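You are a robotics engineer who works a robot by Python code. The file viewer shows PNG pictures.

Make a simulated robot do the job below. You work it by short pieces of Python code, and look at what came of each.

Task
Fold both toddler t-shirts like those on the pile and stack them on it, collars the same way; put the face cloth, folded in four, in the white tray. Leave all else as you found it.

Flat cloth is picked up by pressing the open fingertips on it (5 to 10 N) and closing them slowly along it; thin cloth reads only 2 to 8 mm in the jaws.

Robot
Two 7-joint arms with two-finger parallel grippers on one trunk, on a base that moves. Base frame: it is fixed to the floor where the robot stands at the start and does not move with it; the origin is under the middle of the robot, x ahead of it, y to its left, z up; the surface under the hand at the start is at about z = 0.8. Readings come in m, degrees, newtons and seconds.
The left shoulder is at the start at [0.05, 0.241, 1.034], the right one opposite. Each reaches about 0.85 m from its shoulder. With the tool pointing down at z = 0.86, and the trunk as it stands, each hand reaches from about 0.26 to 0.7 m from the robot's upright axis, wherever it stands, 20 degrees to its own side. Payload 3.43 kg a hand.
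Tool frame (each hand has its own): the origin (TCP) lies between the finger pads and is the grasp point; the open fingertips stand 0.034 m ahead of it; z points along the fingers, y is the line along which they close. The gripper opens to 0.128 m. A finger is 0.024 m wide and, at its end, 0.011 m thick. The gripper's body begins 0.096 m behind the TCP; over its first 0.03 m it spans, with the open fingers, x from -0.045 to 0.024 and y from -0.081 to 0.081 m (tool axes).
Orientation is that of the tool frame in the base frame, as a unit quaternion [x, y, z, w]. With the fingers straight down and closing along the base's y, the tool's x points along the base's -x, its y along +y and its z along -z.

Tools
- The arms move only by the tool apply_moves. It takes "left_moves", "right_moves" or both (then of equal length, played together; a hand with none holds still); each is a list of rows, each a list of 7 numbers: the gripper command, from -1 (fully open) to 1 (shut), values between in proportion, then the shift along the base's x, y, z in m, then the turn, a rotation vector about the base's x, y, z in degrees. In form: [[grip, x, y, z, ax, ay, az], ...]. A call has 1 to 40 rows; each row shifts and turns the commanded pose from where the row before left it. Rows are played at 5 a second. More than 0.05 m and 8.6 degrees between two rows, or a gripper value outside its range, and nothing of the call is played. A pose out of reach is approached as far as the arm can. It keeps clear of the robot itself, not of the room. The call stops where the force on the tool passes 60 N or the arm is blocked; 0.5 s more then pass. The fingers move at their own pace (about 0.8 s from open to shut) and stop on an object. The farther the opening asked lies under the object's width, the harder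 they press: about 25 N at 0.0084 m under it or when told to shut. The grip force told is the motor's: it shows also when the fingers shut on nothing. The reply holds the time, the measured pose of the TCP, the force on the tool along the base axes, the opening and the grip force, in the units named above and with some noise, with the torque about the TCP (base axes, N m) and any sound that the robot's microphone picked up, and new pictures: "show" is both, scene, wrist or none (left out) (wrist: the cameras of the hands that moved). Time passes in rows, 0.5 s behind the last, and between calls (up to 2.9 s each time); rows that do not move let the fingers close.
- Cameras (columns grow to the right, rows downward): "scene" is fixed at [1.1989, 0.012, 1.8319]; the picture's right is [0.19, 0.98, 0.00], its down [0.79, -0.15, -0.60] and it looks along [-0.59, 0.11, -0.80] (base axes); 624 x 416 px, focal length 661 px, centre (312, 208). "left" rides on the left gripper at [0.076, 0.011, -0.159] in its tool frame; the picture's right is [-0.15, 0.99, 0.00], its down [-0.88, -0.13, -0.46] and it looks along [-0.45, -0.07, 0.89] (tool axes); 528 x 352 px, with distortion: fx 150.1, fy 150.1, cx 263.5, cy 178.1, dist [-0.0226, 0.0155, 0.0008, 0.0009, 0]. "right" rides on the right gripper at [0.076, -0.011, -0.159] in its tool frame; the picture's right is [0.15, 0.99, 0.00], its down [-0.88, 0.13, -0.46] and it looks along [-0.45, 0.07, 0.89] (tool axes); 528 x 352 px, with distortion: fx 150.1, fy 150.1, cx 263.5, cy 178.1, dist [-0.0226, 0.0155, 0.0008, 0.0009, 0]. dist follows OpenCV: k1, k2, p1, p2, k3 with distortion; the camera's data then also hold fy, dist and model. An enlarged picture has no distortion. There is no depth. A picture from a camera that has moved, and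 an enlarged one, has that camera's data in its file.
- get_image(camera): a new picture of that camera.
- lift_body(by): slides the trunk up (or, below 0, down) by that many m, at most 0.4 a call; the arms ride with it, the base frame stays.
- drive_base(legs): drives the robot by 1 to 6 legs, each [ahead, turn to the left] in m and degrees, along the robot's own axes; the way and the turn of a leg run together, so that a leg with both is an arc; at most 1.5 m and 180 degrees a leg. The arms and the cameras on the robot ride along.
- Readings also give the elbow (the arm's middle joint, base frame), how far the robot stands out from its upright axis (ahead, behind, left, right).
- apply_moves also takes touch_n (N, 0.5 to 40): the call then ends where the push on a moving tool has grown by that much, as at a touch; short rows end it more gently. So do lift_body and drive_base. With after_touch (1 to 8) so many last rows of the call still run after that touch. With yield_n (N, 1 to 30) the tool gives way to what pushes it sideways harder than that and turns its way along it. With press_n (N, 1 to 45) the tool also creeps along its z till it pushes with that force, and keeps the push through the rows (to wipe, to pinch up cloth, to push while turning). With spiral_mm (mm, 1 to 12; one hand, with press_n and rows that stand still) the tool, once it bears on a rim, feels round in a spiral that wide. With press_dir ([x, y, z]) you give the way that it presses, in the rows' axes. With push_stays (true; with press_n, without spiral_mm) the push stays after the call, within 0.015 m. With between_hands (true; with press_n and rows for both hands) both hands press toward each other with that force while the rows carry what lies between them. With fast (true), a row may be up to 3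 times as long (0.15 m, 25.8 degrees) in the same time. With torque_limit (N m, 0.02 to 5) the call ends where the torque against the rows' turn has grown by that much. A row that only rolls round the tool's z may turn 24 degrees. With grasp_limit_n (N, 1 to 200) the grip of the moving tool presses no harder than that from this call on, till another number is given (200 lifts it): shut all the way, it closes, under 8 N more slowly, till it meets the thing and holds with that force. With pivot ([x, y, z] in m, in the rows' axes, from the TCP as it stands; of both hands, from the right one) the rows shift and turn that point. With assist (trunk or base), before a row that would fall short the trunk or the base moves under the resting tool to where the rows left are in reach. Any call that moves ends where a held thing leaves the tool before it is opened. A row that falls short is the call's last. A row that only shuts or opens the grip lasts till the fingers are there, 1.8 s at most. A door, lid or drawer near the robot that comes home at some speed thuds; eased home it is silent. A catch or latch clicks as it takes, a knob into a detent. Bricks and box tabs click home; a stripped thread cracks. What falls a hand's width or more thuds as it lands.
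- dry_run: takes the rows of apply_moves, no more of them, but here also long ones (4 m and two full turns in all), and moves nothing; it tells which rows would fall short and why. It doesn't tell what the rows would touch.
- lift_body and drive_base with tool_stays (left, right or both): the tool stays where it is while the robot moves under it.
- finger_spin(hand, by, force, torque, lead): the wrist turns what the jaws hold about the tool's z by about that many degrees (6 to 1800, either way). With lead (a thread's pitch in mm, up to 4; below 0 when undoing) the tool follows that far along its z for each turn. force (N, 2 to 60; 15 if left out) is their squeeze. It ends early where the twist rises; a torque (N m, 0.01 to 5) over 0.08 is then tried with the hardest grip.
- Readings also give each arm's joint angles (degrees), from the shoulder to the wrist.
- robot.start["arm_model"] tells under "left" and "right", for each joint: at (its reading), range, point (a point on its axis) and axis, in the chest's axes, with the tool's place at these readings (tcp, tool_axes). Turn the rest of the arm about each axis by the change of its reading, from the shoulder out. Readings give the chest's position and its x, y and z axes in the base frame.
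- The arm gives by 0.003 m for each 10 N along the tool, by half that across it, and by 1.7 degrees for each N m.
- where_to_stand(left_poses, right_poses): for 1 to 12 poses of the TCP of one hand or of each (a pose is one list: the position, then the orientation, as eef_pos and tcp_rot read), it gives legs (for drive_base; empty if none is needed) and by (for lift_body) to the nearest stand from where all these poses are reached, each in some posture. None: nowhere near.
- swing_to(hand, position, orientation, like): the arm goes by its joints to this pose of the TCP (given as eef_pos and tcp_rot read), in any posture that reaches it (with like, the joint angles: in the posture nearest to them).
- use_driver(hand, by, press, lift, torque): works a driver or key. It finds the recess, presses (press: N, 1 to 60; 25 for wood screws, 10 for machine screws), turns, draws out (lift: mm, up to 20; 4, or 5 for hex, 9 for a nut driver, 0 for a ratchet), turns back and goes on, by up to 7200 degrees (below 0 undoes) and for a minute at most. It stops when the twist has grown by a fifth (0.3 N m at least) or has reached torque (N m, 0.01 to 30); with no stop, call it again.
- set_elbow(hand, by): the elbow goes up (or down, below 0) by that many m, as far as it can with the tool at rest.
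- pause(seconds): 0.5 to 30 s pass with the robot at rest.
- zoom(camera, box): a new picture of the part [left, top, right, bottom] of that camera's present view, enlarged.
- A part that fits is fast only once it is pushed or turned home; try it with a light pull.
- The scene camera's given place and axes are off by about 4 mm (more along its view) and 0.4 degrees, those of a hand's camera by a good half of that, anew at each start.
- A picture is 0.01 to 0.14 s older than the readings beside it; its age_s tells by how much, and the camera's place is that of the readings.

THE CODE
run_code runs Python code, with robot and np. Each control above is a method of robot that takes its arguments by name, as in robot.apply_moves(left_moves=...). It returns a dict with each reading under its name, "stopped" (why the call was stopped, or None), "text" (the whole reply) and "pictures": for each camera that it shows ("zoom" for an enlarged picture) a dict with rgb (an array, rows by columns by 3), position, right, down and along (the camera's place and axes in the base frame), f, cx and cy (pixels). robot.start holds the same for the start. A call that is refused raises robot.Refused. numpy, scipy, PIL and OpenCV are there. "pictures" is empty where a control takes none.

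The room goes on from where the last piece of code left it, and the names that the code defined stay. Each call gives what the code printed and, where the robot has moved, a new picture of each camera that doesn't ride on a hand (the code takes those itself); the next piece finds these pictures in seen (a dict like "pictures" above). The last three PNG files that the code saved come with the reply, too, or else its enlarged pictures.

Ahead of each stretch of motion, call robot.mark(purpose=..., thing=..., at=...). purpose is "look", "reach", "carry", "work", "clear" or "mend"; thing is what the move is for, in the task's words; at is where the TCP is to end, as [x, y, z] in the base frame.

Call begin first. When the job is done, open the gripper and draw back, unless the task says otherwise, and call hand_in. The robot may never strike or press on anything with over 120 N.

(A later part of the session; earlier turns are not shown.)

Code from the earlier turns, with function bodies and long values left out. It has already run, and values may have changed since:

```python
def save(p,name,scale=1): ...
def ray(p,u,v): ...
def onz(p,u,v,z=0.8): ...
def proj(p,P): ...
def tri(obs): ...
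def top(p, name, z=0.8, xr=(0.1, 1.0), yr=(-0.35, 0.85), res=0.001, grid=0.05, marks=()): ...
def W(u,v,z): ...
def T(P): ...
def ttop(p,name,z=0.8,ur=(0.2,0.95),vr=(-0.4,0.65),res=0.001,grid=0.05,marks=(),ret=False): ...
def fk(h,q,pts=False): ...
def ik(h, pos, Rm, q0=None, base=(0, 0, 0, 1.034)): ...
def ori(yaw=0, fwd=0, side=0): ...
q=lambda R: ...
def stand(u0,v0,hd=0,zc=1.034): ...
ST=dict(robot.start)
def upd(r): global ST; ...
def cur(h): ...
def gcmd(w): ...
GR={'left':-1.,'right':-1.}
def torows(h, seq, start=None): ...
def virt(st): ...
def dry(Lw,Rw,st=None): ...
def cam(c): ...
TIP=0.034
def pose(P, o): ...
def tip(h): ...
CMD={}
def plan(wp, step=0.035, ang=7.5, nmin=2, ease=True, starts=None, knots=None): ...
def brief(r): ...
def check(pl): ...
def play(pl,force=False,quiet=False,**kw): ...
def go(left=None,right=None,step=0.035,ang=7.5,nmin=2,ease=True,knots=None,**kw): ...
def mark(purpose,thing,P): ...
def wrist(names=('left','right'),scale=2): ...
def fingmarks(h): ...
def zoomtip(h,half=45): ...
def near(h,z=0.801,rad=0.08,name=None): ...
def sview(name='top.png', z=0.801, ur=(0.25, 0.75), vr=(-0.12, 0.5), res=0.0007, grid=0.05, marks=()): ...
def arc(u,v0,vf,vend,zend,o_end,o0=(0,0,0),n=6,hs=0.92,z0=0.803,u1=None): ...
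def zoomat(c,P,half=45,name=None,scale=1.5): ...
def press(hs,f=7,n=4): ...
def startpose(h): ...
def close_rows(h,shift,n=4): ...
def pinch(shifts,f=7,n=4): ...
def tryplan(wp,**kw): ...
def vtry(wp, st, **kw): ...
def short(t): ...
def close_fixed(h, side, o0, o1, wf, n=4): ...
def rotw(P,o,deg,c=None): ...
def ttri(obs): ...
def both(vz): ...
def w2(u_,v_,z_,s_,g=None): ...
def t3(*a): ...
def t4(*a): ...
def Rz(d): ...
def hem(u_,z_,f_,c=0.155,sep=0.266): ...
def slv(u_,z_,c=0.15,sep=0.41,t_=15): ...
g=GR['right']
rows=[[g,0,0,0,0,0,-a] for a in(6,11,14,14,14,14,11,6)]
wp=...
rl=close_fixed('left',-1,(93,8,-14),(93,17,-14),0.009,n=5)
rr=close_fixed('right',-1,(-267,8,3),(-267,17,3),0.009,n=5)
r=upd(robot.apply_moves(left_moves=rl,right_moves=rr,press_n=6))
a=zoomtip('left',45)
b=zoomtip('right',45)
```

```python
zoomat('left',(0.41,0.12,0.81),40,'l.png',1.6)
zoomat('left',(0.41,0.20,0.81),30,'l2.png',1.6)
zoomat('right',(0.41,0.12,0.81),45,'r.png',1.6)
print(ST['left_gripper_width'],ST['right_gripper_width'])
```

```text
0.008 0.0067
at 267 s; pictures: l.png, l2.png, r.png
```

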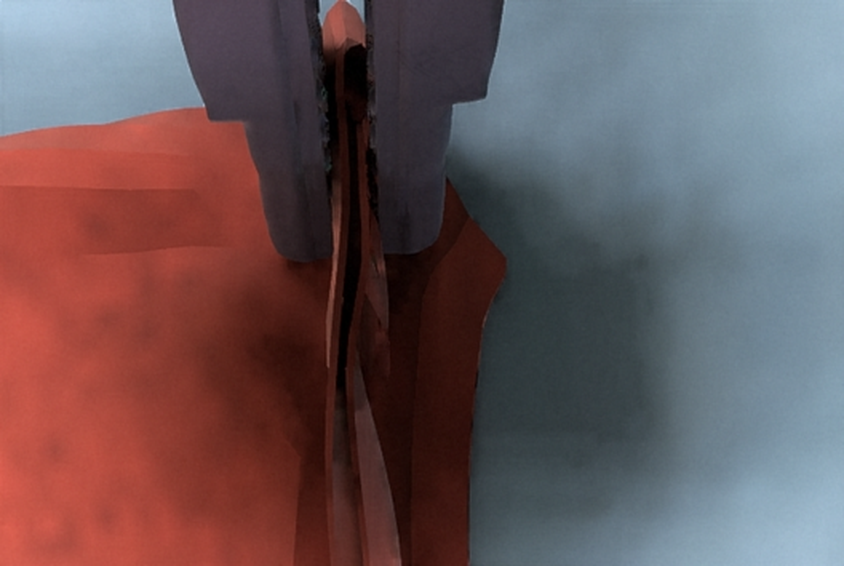

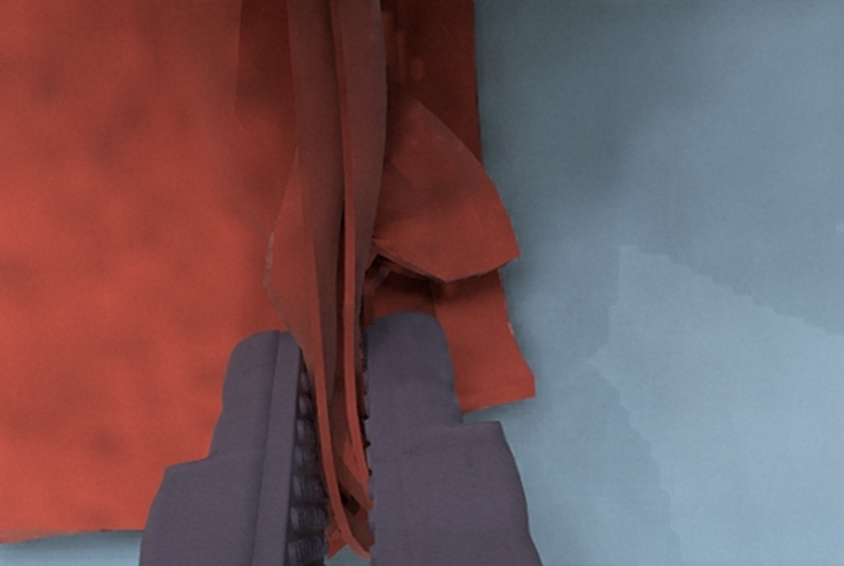

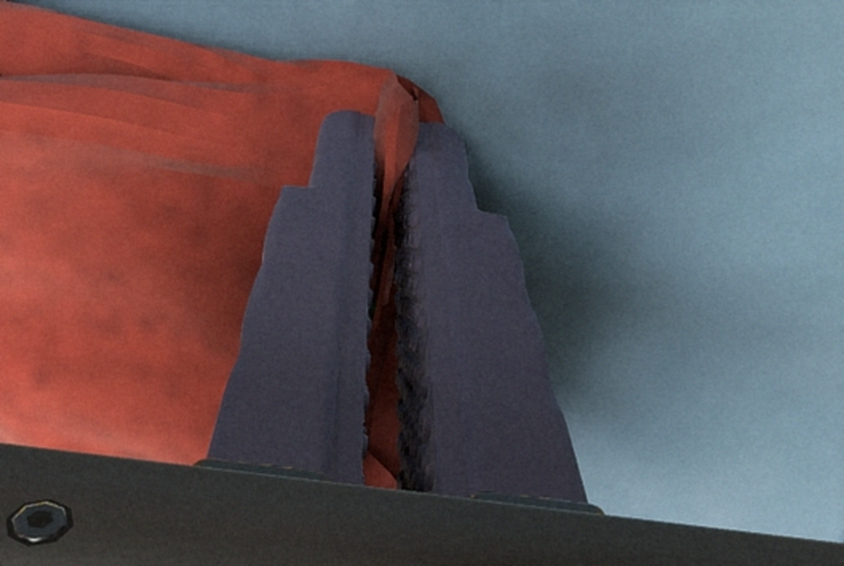

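```python
for hd in(-15,-22,-28,-35):
  for yr,lr in((-270,3),(-90,14)):
    pts=[(0.52,1.06,5),(0.49,1.0,12),(0.42,0.945,22),(0.365,0.875,30),(0.325,0.89,30)]
    wp={'left':[(rotw((0.50,0.22,1.06),(90,0,-14),hd,c=np.array([0.0466,0.151,0]))[0],(90+hd,0,-14),None)]+[((u,-0.137,z),(90,f,-14),None) for u,z,f in pts],
        'right':[(rotw((0.50,0.10,1.06),(90,0,-14),hd,c=np.array([0.0466,0.151,0]))[0],(yr+hd,0,lr),None)]+[((u,-0.257,z),(yr,f,lr),None) for u,z,f in pts]}
    if yr==-90:
        wp['right']=[((0.45,0.05,1.0),(-180+hd,0,0),None)]+wp['right']; wp['left']=[(rotw((0.48,0.3,1.0),(90,0,-14),hd,c=np.array([0.0466,0.151,0]))[0],(90+hd,0,-14),None)]+wp['left']
        wp['right'][0]=(rotw((0.48,0.08,1.0),(90,0,-14),hd,c=np.array([0.0466,0.151,0]))[0],(-180+hd,0,0),None)
    print(hd,yr,short(vtry(wp,stand(0.0466,0.151,hd))))
```

```text
-15 -270 left hand would fall short: row 16, 17, 27 (row 16: the arm would meet the robot's body; short by 0.03 m and 2.0 degrees; no clear posture reaches the last pose from here) n=27
-15 -90 left hand would fall short: row 30, 31, 32, 37, 38, 39, 40 (row 30: the arm would meet the robot's body; short by 0.009 m and 0.0 degrees; no clear posture reaches the last pose from here) n=46
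-22 -270 left hand would fall short: row 24, 25 (row 24: the arm would meet the robot's body; short by 0.012 m and 0.0 degrees; no clear posture reaches the last pose from here) n=25
-22 -90 left hand would fall short: row 39, 40 (row 39: the arm would meet the robot's body; short by 0.012 m and 0.0 degrees; no clear posture reaches the last pose from here)
right hand would fall short: row 31 (row 31: joint 6 at its end ; short by 0.012 m and 2.0 degrees; another posture of the arm reaches the last pose) n=44
-28 -270 right hand would fall short: row 14 (row 14: joint 6 at its end ; short by 0.017 m and 2.0 degrees; another posture of the arm reaches the last pose) n=25
-28 -90 right hand would fall short: row 30, 31 (row 30: joint 6 at its end ; short by 0.031 m and 4.0 degrees; another posture of the arm reaches the last pose) n=43
-35 -270 right hand would fall short: row 13, 14 (row 13: the arm is stretched; short by 0.037 m and 6.0 degrees; another posture of the arm reaches the last pose) n=24
-35 -90 right hand would fall short: row 29, 30, 31, 32 (row 29: joint 6 at its end ; short by 0.023 m and 3.0 degrees; another posture of the arm reaches the last pose) n=43
at 267 s; pictures: scene
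```

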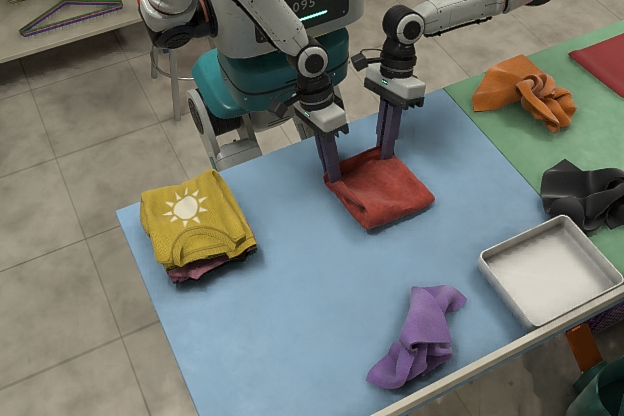

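```python
hd=-28
pts=[(0.53,1.06,20),(0.49,1.0,24),(0.42,0.945,28),(0.365,0.875,32),(0.325,0.89,30)]
c0=np.array([0.0466,0.151,0])
wp={'left':[(rotw((0.50,0.22,1.06),(90,0,-14),hd,c=c0)[0],(90+hd,10,-14),None)]+[((u,-0.137,z),(90,f,-14),None) for u,z,f in pts],
    'right':[(rotw((0.50,0.10,1.06),(90,0,-14),hd,c=c0)[0],(-270+hd,10,3),None)]+[((u,-0.257,z),(-270,f,3),None) for u,z,f in pts]}
print(short(vtry(wp,stand(0.0466,0.151,hd))))
mark('mend','red t-shirt: only the hem was caught, lay it back',(0.385,0.215,0.85))
go(left=[((0.423,0.2156,0.817),(93,17,-14),0.02)],right=[((0.425,0.0974,0.815),(-267,16,3),0.02)],nmin=3,quiet=True)
go(left=[((0.398,0.214,0.822),(93,13,-14),None),((0.378,0.213,0.834),(92,8,-14),None),((0.38,0.215,0.865),(92,4,-14),None)],
   right=[((0.40,0.096,0.821),(-267,12,3),None),((0.381,0.095,0.834),(-266,6,3),None),((0.383,0.097,0.865),(-266,2,3),None)],step=0.018)
ttop(zoomat('left',(0.47,0.16,0.803),100),'l.png',0.81,(0.34,0.64),(0.02,0.30),0.0005,0.02)
sview('top.png',0.808,(0.34,0.64),(0.02,0.30),0.0005,0.02)
zoomat('scene',(0.48,0.16,0.81),50,'s.png',1.6)
```

```text
every row is in reach n=25
t 269.8 stopped None
 left tip [0.379  0.2157 0.8642] w 0.0195 gf 0.0 F [1.0, -1.4, -1.4] q [101, 40, -81, 128, -78, 84, 2]
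 right tip [0.3822 0.0971 0.8647] w 0.0195 gf 0.1 F [-0.2, 0.7, 0.3] q [150, 13, -131, 120, -39, 52, 153] chest z 1.0338 ["left joints allow a turn about the tool's z of: [170.0, -170.0]", "right joints allow a turn about the tool's z of: [50.0, -350.0]"]
at 270 s; pictures: scene, l.png, top.png, s.png
```

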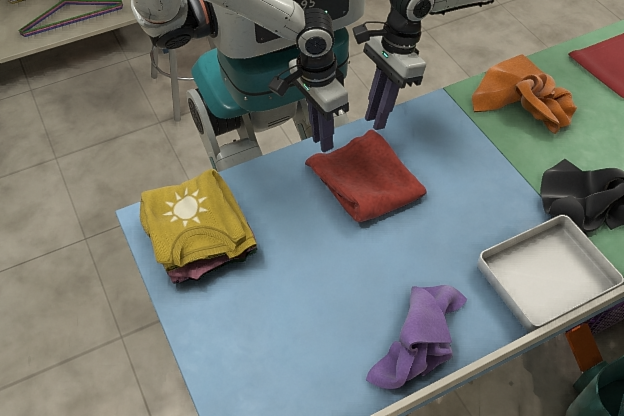

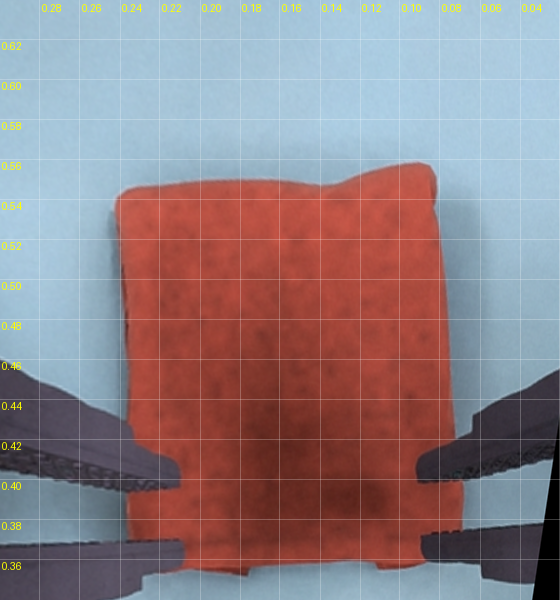

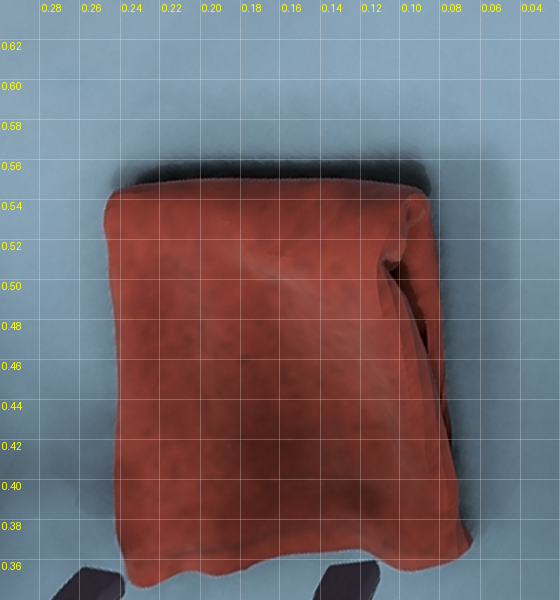

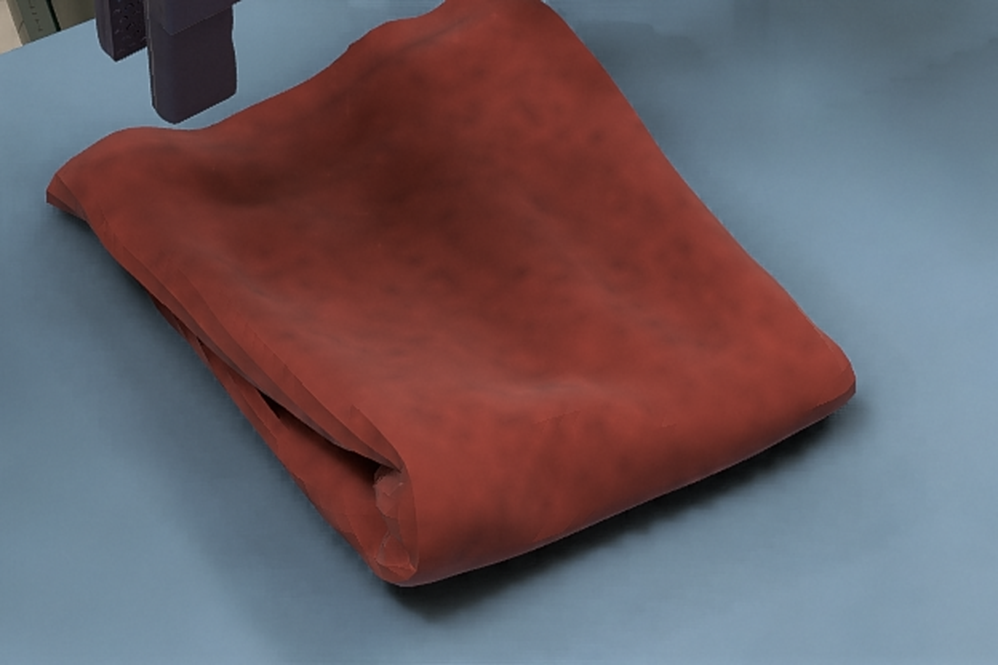

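```python
wp={'left':[((0.45,0.22,0.872),(91,-2,-14),0.035),((0.535,0.222,0.866),(91,-7,-14),0.046),((0.5425,0.222,0.85),(91,-8,-14),0.046)],
    'right':[((0.45,0.102,0.874),(-268,-2,3),0.035),((0.535,0.107,0.868),(-269,-7,3),0.046),((0.5435,0.107,0.852),(-269,-8,3),0.046)]}
print(short(tryplan(wp)))
mark('reach','red t-shirt packet, fold corners',(0.5425,0.222,0.806))
go(**wp,step=0.03)
near('left',0.815,0.06); near('right',0.815,0.06)
```

```text
every row is in reach n=6
t 271.8 stopped None
 left tip [0.5414 0.2224 0.8489] w 0.0464 gf 0.2 F [0.9, -0.9, 0.5] q [95, 26, -84, 77, -72, 93, -36]
 right tip [0.5432 0.1072 0.8516] w 0.0467 gf 0.0 F [-0.6, 0.6, -1.6] q [120, 7, -126, 69, -41, 79, 134] chest z 1.0335 ["left joints allow a turn about the tool's z of: [130.0, -230.0]", "right joints allow a turn about the tool's z of: [50.0, -320.0]"]
at 272 s; pictures: scene, left_near.png, right_near.png
```

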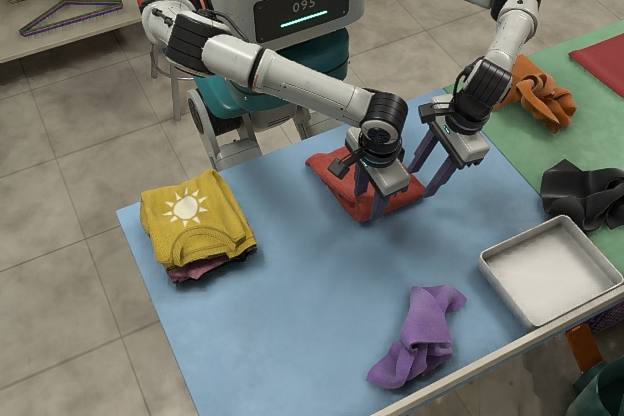

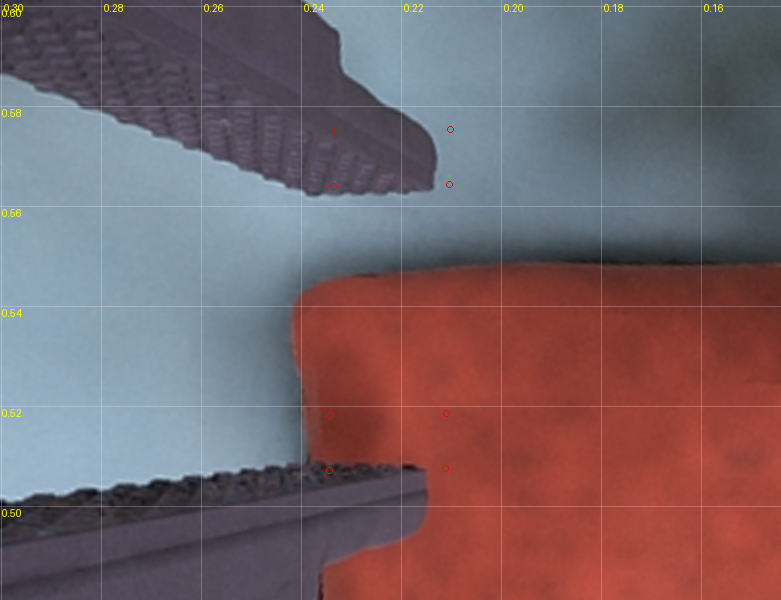

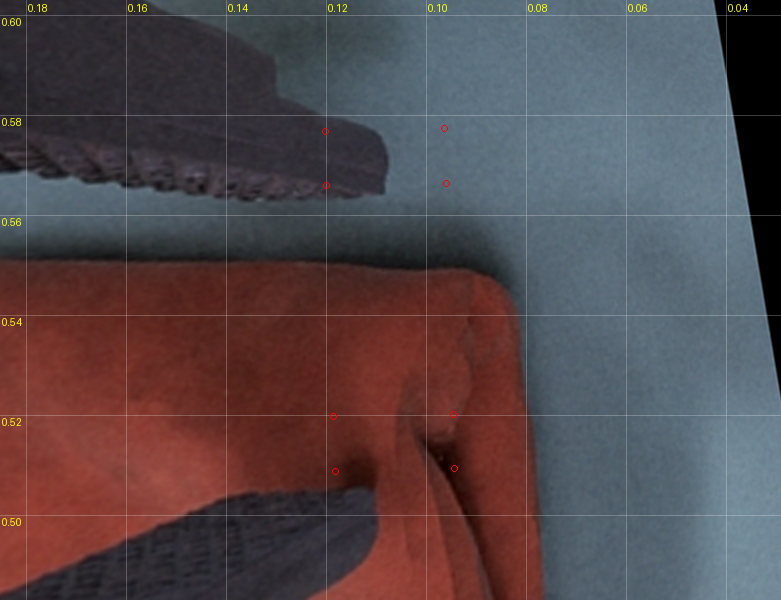

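```python
go(left=[((0.536,0.221,0.81),(91,-8,-14),None)],right=[((0.538,0.106,0.811),(-269,-8,3),None)],quiet=True,step=0.015)
press(['left','right'],6,4)
near('left',0.81,0.06); near('right',0.81,0.06)
```

```text
t 274.2 stopped None
 left tip [0.535  0.2211 0.8075] w 0.0464 gf 0.2 F [1.0, 0.3, 4.5] q [91, 27, -86, 81, -75, 89, -35]
 right tip [0.5369 0.1067 0.807 ] w 0.0464 gf 0.0 F [-0.9, 2.8, 2.5] q [117, 8, -128, 73, -44, 73, 136] chest z 1.0336 ["left joints allow a turn about the tool's z of: [130.0, -230.0]", "right joints allow a turn about the tool's z of: [50.0, -320.0]"]
at 274 s; pictures: scene, left_near.png, right_near.png
```

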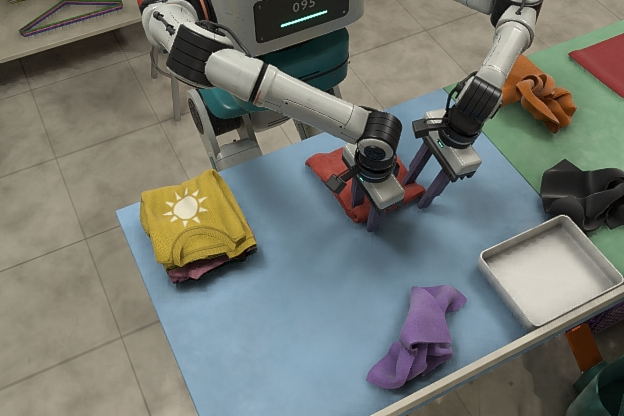

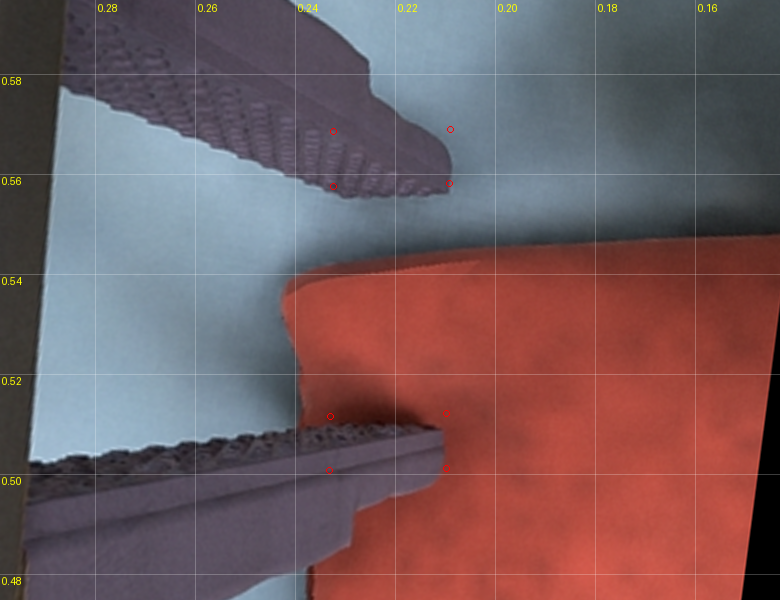

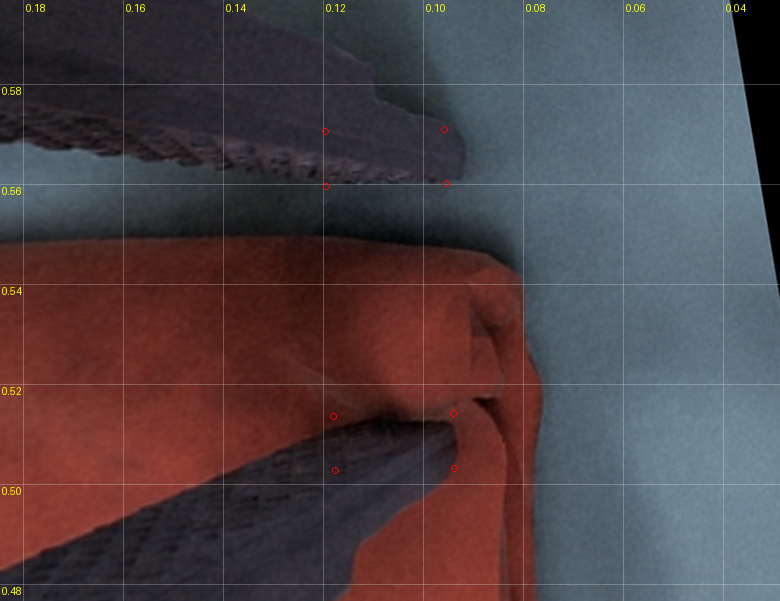

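```python
rl=close_fixed('left',1,(91,-8,-14),(91,-13,-14),0.010,n=4); rr=close_fixed('right',1,(-269,-8,3),(-269,-13,3),0.012,n=4)
r=upd(robot.apply_moves(left_moves=rl,right_moves=rr,press_n=6)); GR['left']=GR['right']=1.; CMD.clear(); brief(r)
a=zoomat('left',(0.52,0.16,0.815),60,'l.png',1.6); b=zoomtip('right',45); save(b,'r.png',1.3)
zoomat('scene',(0.50,0.16,0.81),50,'s.png',1.6)
```

```text
t 276.0 stopped None
 left tip [0.5162 0.2201 0.8077] w 0.0077 gf 23.8 F [2.9, 0.0, 6.9] q [91, 26, -86, 80, -72, 92, -36]
 right tip [0.5193 0.1066 0.8075] w 0.0086 gf 22.2 F [0.5, 1.4, 6.3] q [116, 8, -127, 72, -41, 77, 134] chest z 1.0336 ["left joints allow a turn about the tool's z of: [130.0, -230.0]", "right joints allow a turn about the tool's z of: [50.0, -320.0]"]
at 276 s; pictures: scene, l.png, r.png, s.png
```

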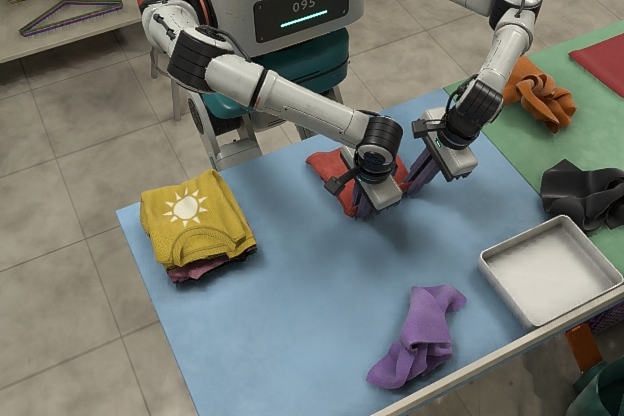

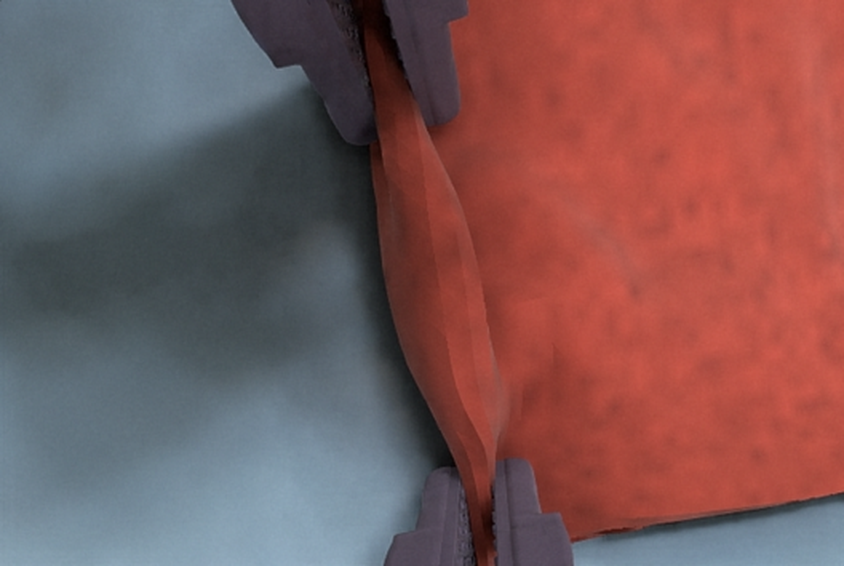

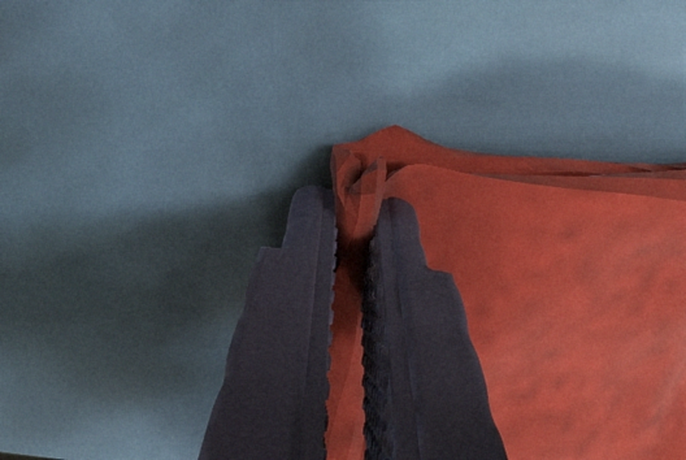

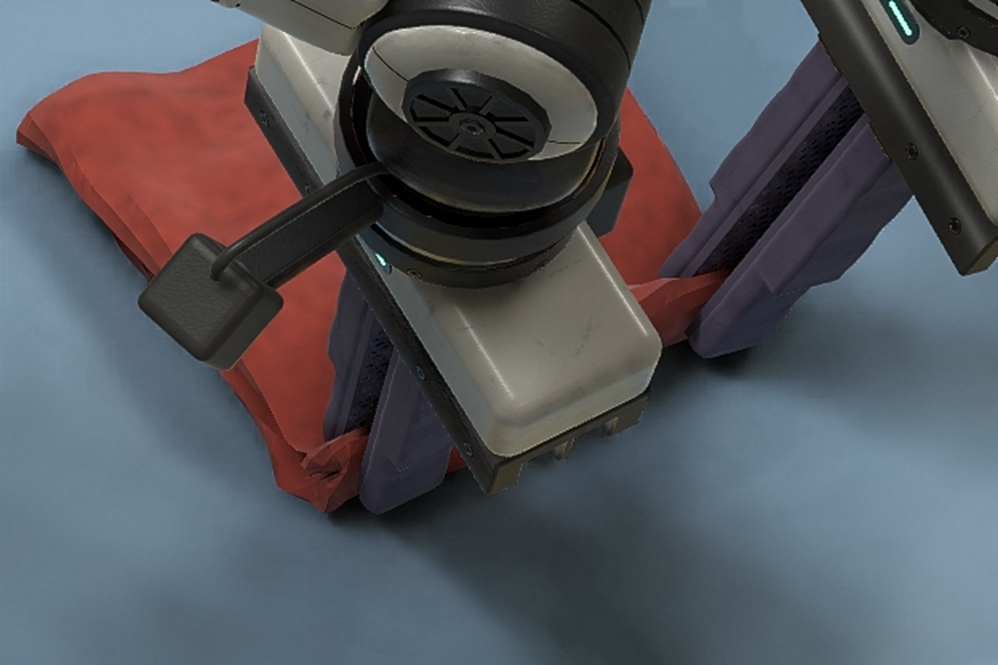

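```python
mark('carry','folded red t-shirt to the pile',(0.365,-0.14,0.875))
pts=[(0.508,0.86,-10),(0.475,0.94,-2),(0.465,1.0,6),(0.48,1.055,12)]
go(left=[((u,0.2205,z),(90,f,-14),None) for u,z,f in pts],right=[((u+0.002,0.106,z),(-270,f,3),None) for u,z,f in pts],step=0.025)
zoomat('scene',(0.48,0.16,0.97),60,'s.png',1.6)
zoomat('left',(0.48,0.16,0.97),70,'l.png',1.5); zoomat('right',(0.48,0.13,0.97),70,'r.png',1.5)
```

```text
t 279.0 stopped None
 left tip [0.4803 0.2211 1.0547] w 0.0070 gf 22.2 F [1.4, -2.1, 0.1] q [118, 31, -73, 95, -69, 100, -17]
 right tip [0.4824 0.1052 1.0547] w 0.0080 gf 20.4 F [-1.0, 0.1, 0.5] q [151, 15, -118, 86, -41, 83, 148] chest z 1.0338 ["left joints allow a turn about the tool's z of: [160.0, -220.0]", "right joints allow a turn about the tool's z of: [40.0, -330.0]"]
at 280 s; pictures: scene, s.png, l.png, r.png
```

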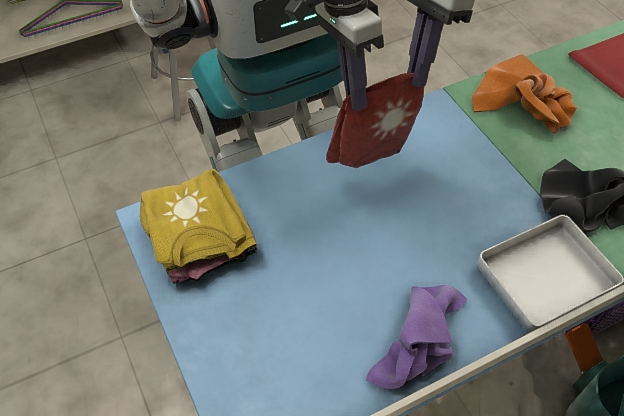

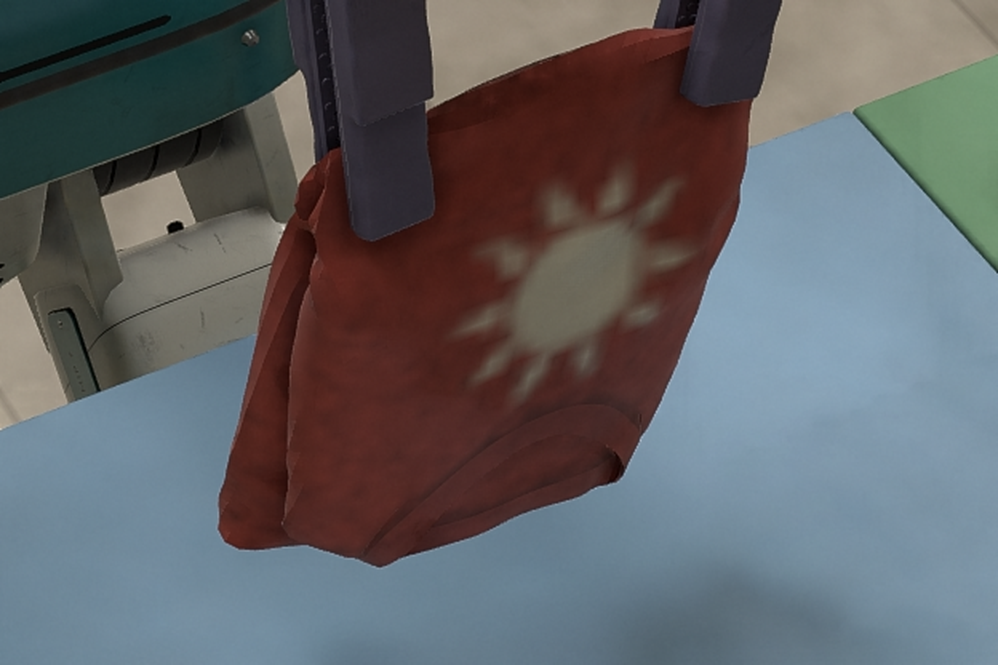

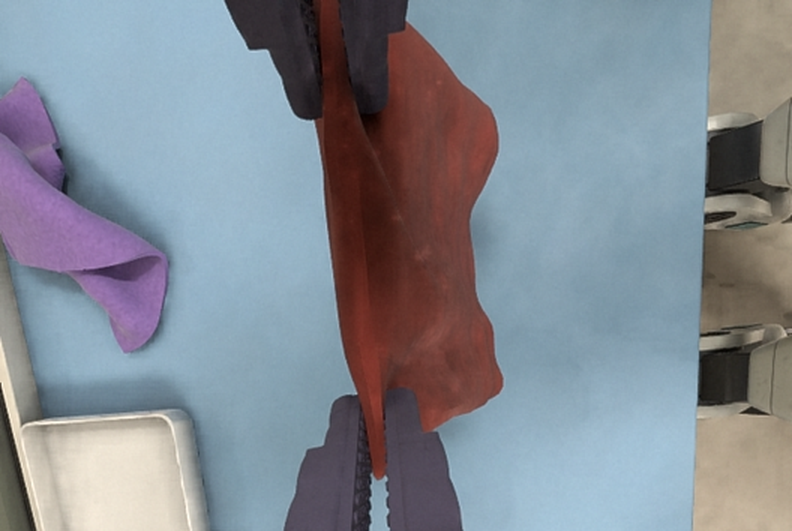

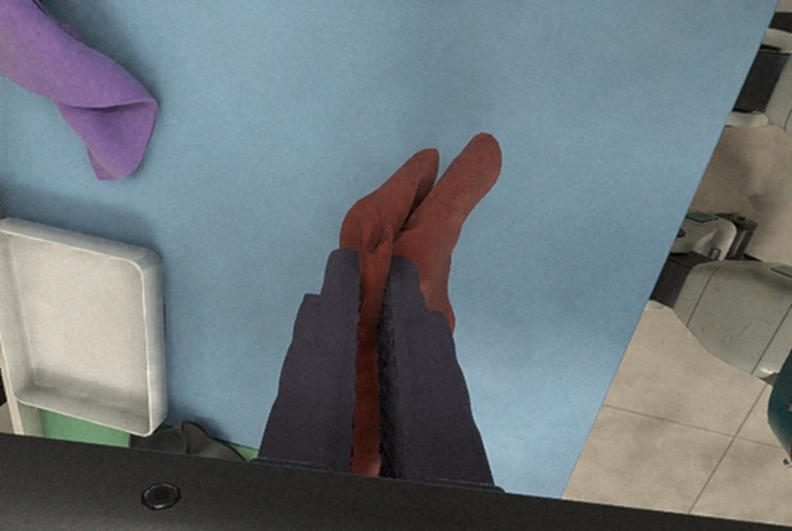

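```python
ps=zoomat('scene',(0.48,0.16,0.97),60); pr=zoomat('right',(0.48,0.13,0.97),70); pl_=zoomat('left',(0.48,0.16,0.97),70)
print('hem R',t4((ps,228,542,1.6),(pr,487,137,1.5)))
print('shoulder R',t4((ps,287,530,1.6),(pr,432,152,1.5)))
print('hem R (left cam)',t4((ps,228,542,1.6),(pl_,492,120,1.5)))
sview('top.png',0.855,(0.28,0.60),(-0.34,-0.05),0.0005,0.02)
zoomat('scene',(0.43,-0.2,0.85),45,'s.png',1.6)
zoomat('right',(0.43,-0.2,0.85),50,'r.png',1.6)
```

```text
hem R (array([0.4514, 0.0743, 0.882 ]), [(-4.1, 0.7), (-1.5, 2.3)])
shoulder R (array([0.4793, 0.0819, 0.9135]), [(-2.2, 0.6), (-0.7, 1.4)])
hem R (left cam) (array([0.4395, 0.0765, 0.8726]), [(-11.1, -4.3), (-4.9, 7.2)])
at 281 s; pictures: top.png, s.png, r.png
```

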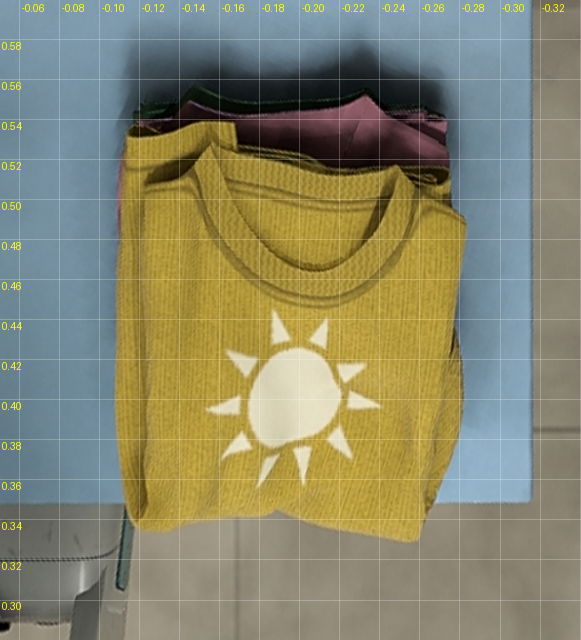

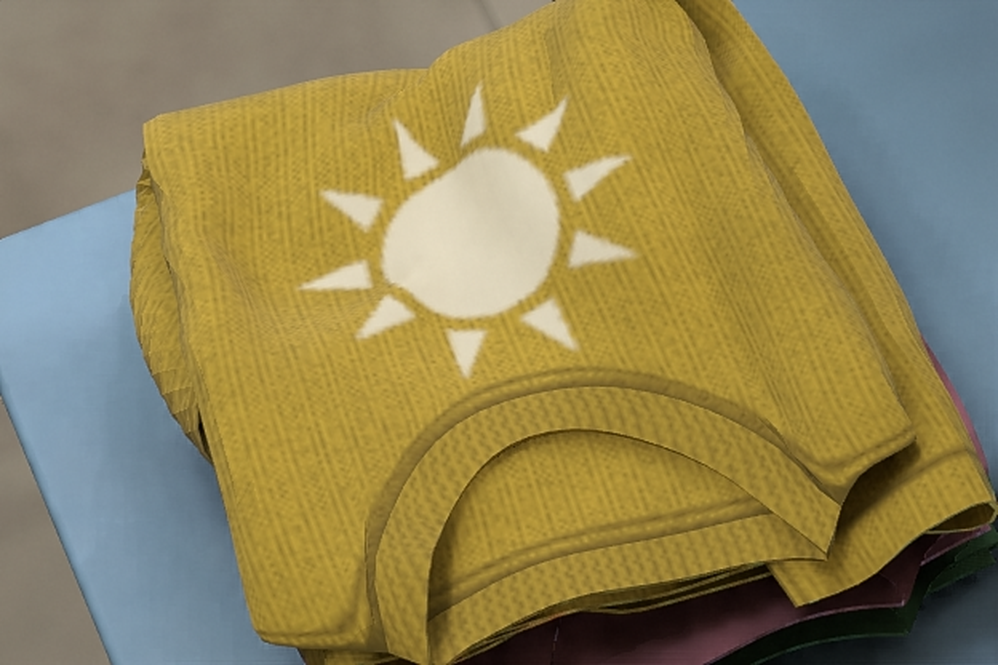

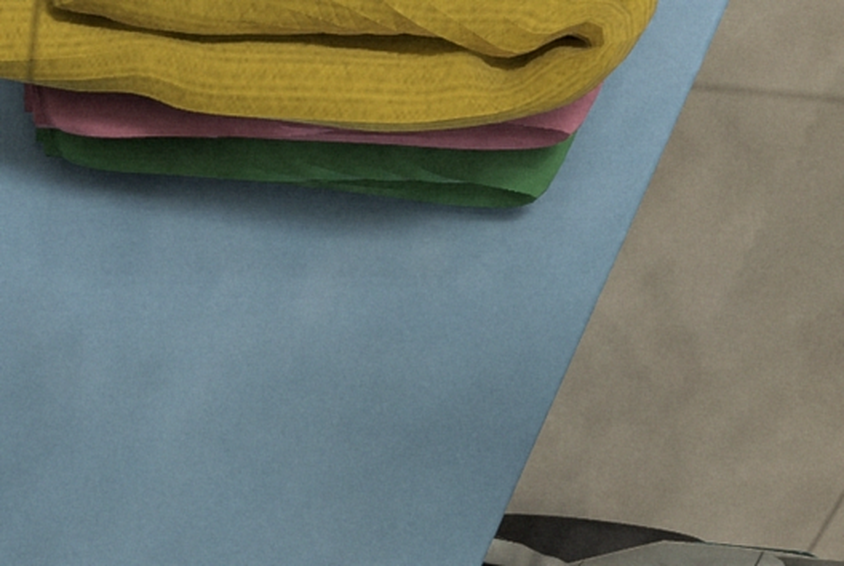

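```python
r=upd(robot.drive_base(legs=[[0,-28]])); CMD.clear(); brief(r); print(r['robot x, y, heading'])
wp=dict(left=[((0.50,-0.07,1.055),(78,20,-14),None),((0.542,-0.1335,1.05),(90,26,-14),None)],
        right=[((0.478,-0.183,1.055),(-282,20,3),None),((0.542,-0.2485,1.05),(-270,26,3),None)])
print(short(tryplan(wp)))
pl=plan(wp,step=0.025)
sep=[np.linalg.norm((a[0]+a[1][:,2]*TIP)-(b[0]+b[1][:,2]*TIP)) for a,b in zip(pl['left'][1],pl['right'][1])]; print(np.round(sep,4))
play(pl)
ps=zoomat('scene',(0.50,-0.19,0.92),55,'s.png',1.6)
pl_=zoomat('left',(0.52,-0.19,0.92),70,'l.png',1.5); pr=zoomat('right',(0.52,-0.22,0.92),70,'r.png',1.5)
```

```text
t 282.4 stopped None
 left tip [0.4629 0.0114 1.0539] w 0.0070 gf 22.3 F [1.2, -2.6, 0.9] q [118, 31, -73, 95, -69, 100, -16]
 right tip [ 0.4108 -0.0924  1.0546] w 0.0080 gf 20.2 F [0.8, 2.2, 0.1] q [151, 15, -118, 86, -41, 83, 148] chest z 1.0338 
[0.0011, 0.1548, -11.7]
every row is in reach n=7
[0.1159 0.1156 0.1153 0.1152 0.1151 0.1151 0.1151 0.1151 0.115  0.115 ]
t 285.3 stopped None
 left tip [ 0.5412 -0.1335  1.0499] w 0.0070 gf 22.1 F [-0.1, -1.5, 1.5] q [121, 3, -87, 66, -90, 94, 4]
 right tip [ 0.5421 -0.2487  1.0497] w 0.0080 gf 19.9 F [0.9, 1.5, 1.1] q [131, 22, -115, 62, -54, 76, 98] chest z 1.0338 ["left joints allow a turn about the tool's z of: [170.0, -160.0]", "right joints allow a turn about the tool's z of: [80.0, -270.0]"]
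at 286 s; pictures: scene, s.png, l.png, r.png
```

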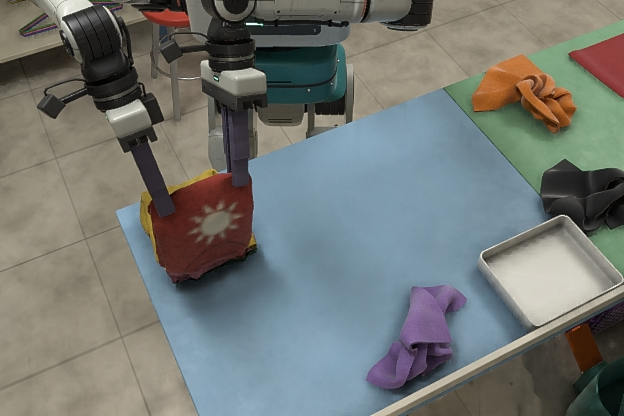

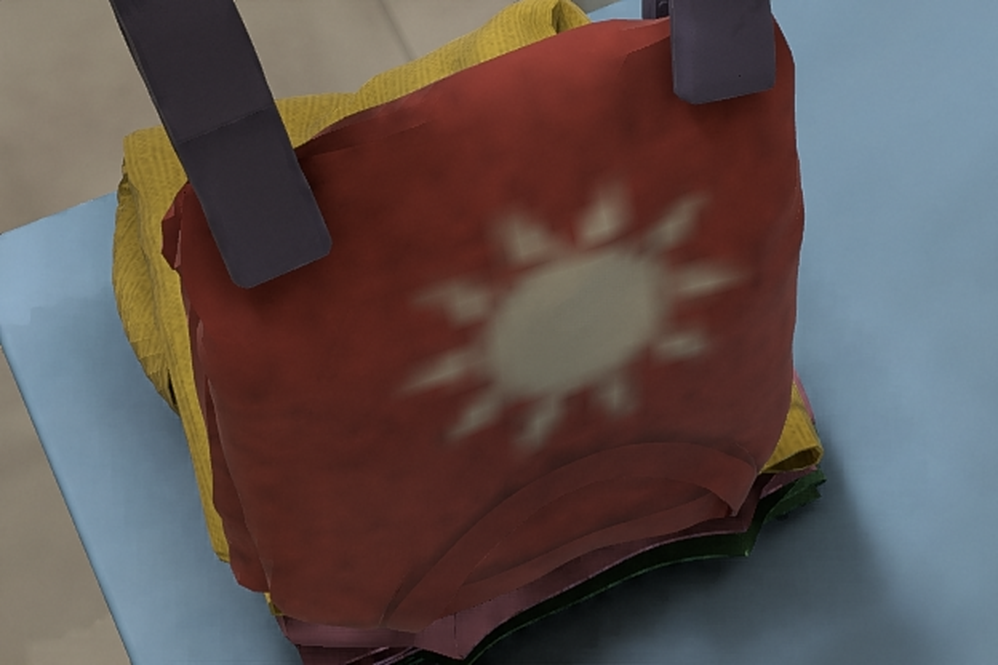

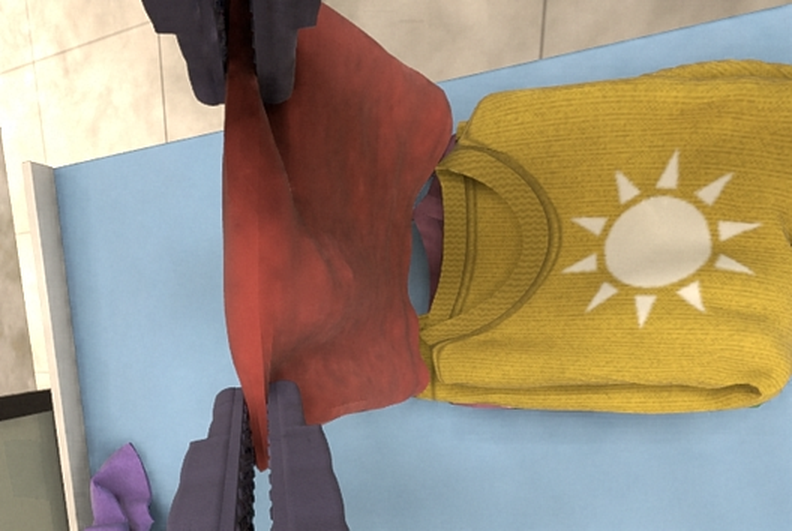

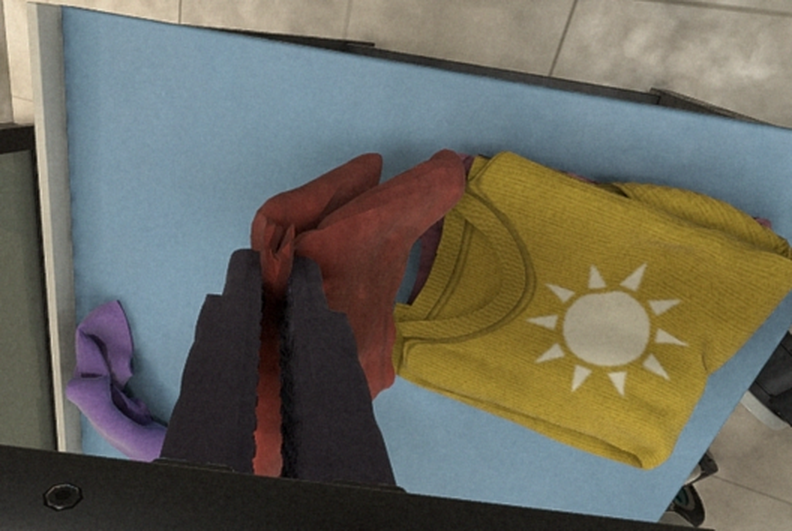

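```python
print('hem L',t4((pl_,420,392,1.5),(pr,385,392,1.5)))
print('hem R',t4((ps,245,585,1.6),(pr,448,154,1.5)))
print('shoulder R',t4((ps,278,605,1.6),(pr,375,157,1.5)))
print('yellow sh R',t4((pl_,480,97,1.5),(pr,503,153,1.5)))
print('yellow sun',t4((pl_,657,241,1.5),(pr,606,329,1.5)))
print('yellow collar low',t4((pl_,553,225,1.5),(pr,530,268,1.5)))
print('yellow fold L',t4((pl_,756,392,1.5),(pr,643,452,1.5)))
print('yellow sh L',t4((pl_,437,382,1.5),(pr,403,362,1.5)))
ttop(cam('left'),'l.png',0.85,(0.28,0.62),(-0.34,-0.05),0.0005,0.02)
```

```text
hem L (array([ 0.5119, -0.1225,  0.8951]), [(-0.2, 0.0), (0.1, 0.0)])
hem R (array([ 0.5162, -0.279 ,  0.8764]), [(1.1, -0.7), (0.0, -0.6)])
shoulder R (array([ 0.5492, -0.2749,  0.9106]), [(0.6, -0.3), (-0.0, -0.3)])
yellow sh R (array([ 0.4902, -0.282 ,  0.857 ]), [(2.3, -0.7), (-2.2, -0.1)])
yellow sun (array([ 0.4012, -0.198 ,  0.8635]), [(1.0, -0.2), (-0.8, -0.1)])
yellow collar low (array([ 0.4508, -0.2137,  0.8361]), [(-0.6, 0.2), (0.5, 0.1)])
yellow fold L (array([ 0.3486, -0.1206,  0.8539]), [(0.8, -0.0), (-0.6, -0.2)])
yellow sh L (array([ 0.5109, -0.1228,  0.8477]), [(-0.7, 0.1), (0.5, 0.1)])
at 286 s; pictures: l.png
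```

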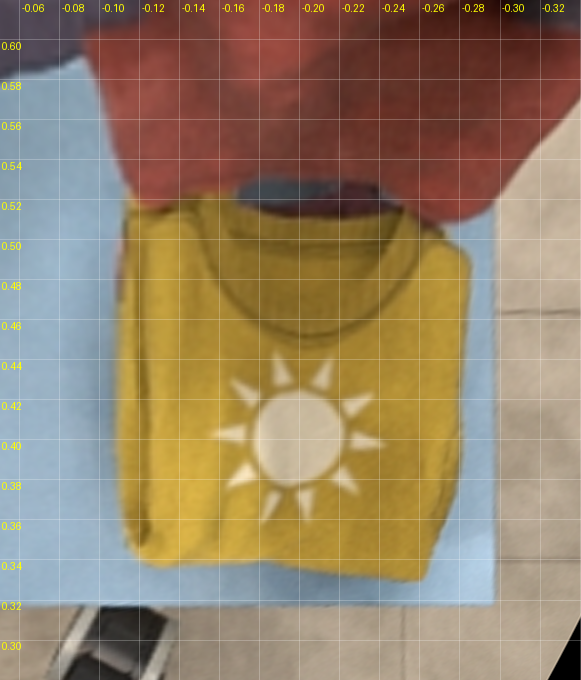

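```python
pts=[(0.552,1.02,26),(0.548,1.0,27),(0.51,0.997,29),(0.465,0.987,31)]
wp=dict(left=[((u,-0.1315,z),(90,f,-14),None) for u,z,f in pts],right=[((u,-0.2465,z+0.003),(-270,f,3),None) for u,z,f in pts])
print(short(tryplan(wp)))
go(**wp,step=0.018)
ps=zoomat('scene',(0.47,-0.19,0.90),55,'s.png',1.6)
pl_=zoomat('left',(0.48,-0.19,0.90),70,'l.png',1.5); pr=zoomat('right',(0.48,-0.22,0.90),70,'r.png',1.5)
```

```text
every row is in reach n=5
t 288.2 stopped None
 left tip [ 0.4649 -0.1317  0.9872] w 0.0070 gf 21.7 F [2.5, -1.6, 1.5] q [120, 1, -89, 87, -94, 93, 26]
 right tip [ 0.4651 -0.2465  0.9896] w 0.0080 gf 21.2 F [0.2, 1.2, 1.5] q [139, 42, -122, 98, -63, 60, 111] chest z 1.0334 ["left joints allow a turn about the tool's z of: [200.0, -150.0]", "right joints allow a turn about the tool's z of: [70.0, -290.0]"]
at 288 s; pictures: scene, s.png, l.png, r.png
```

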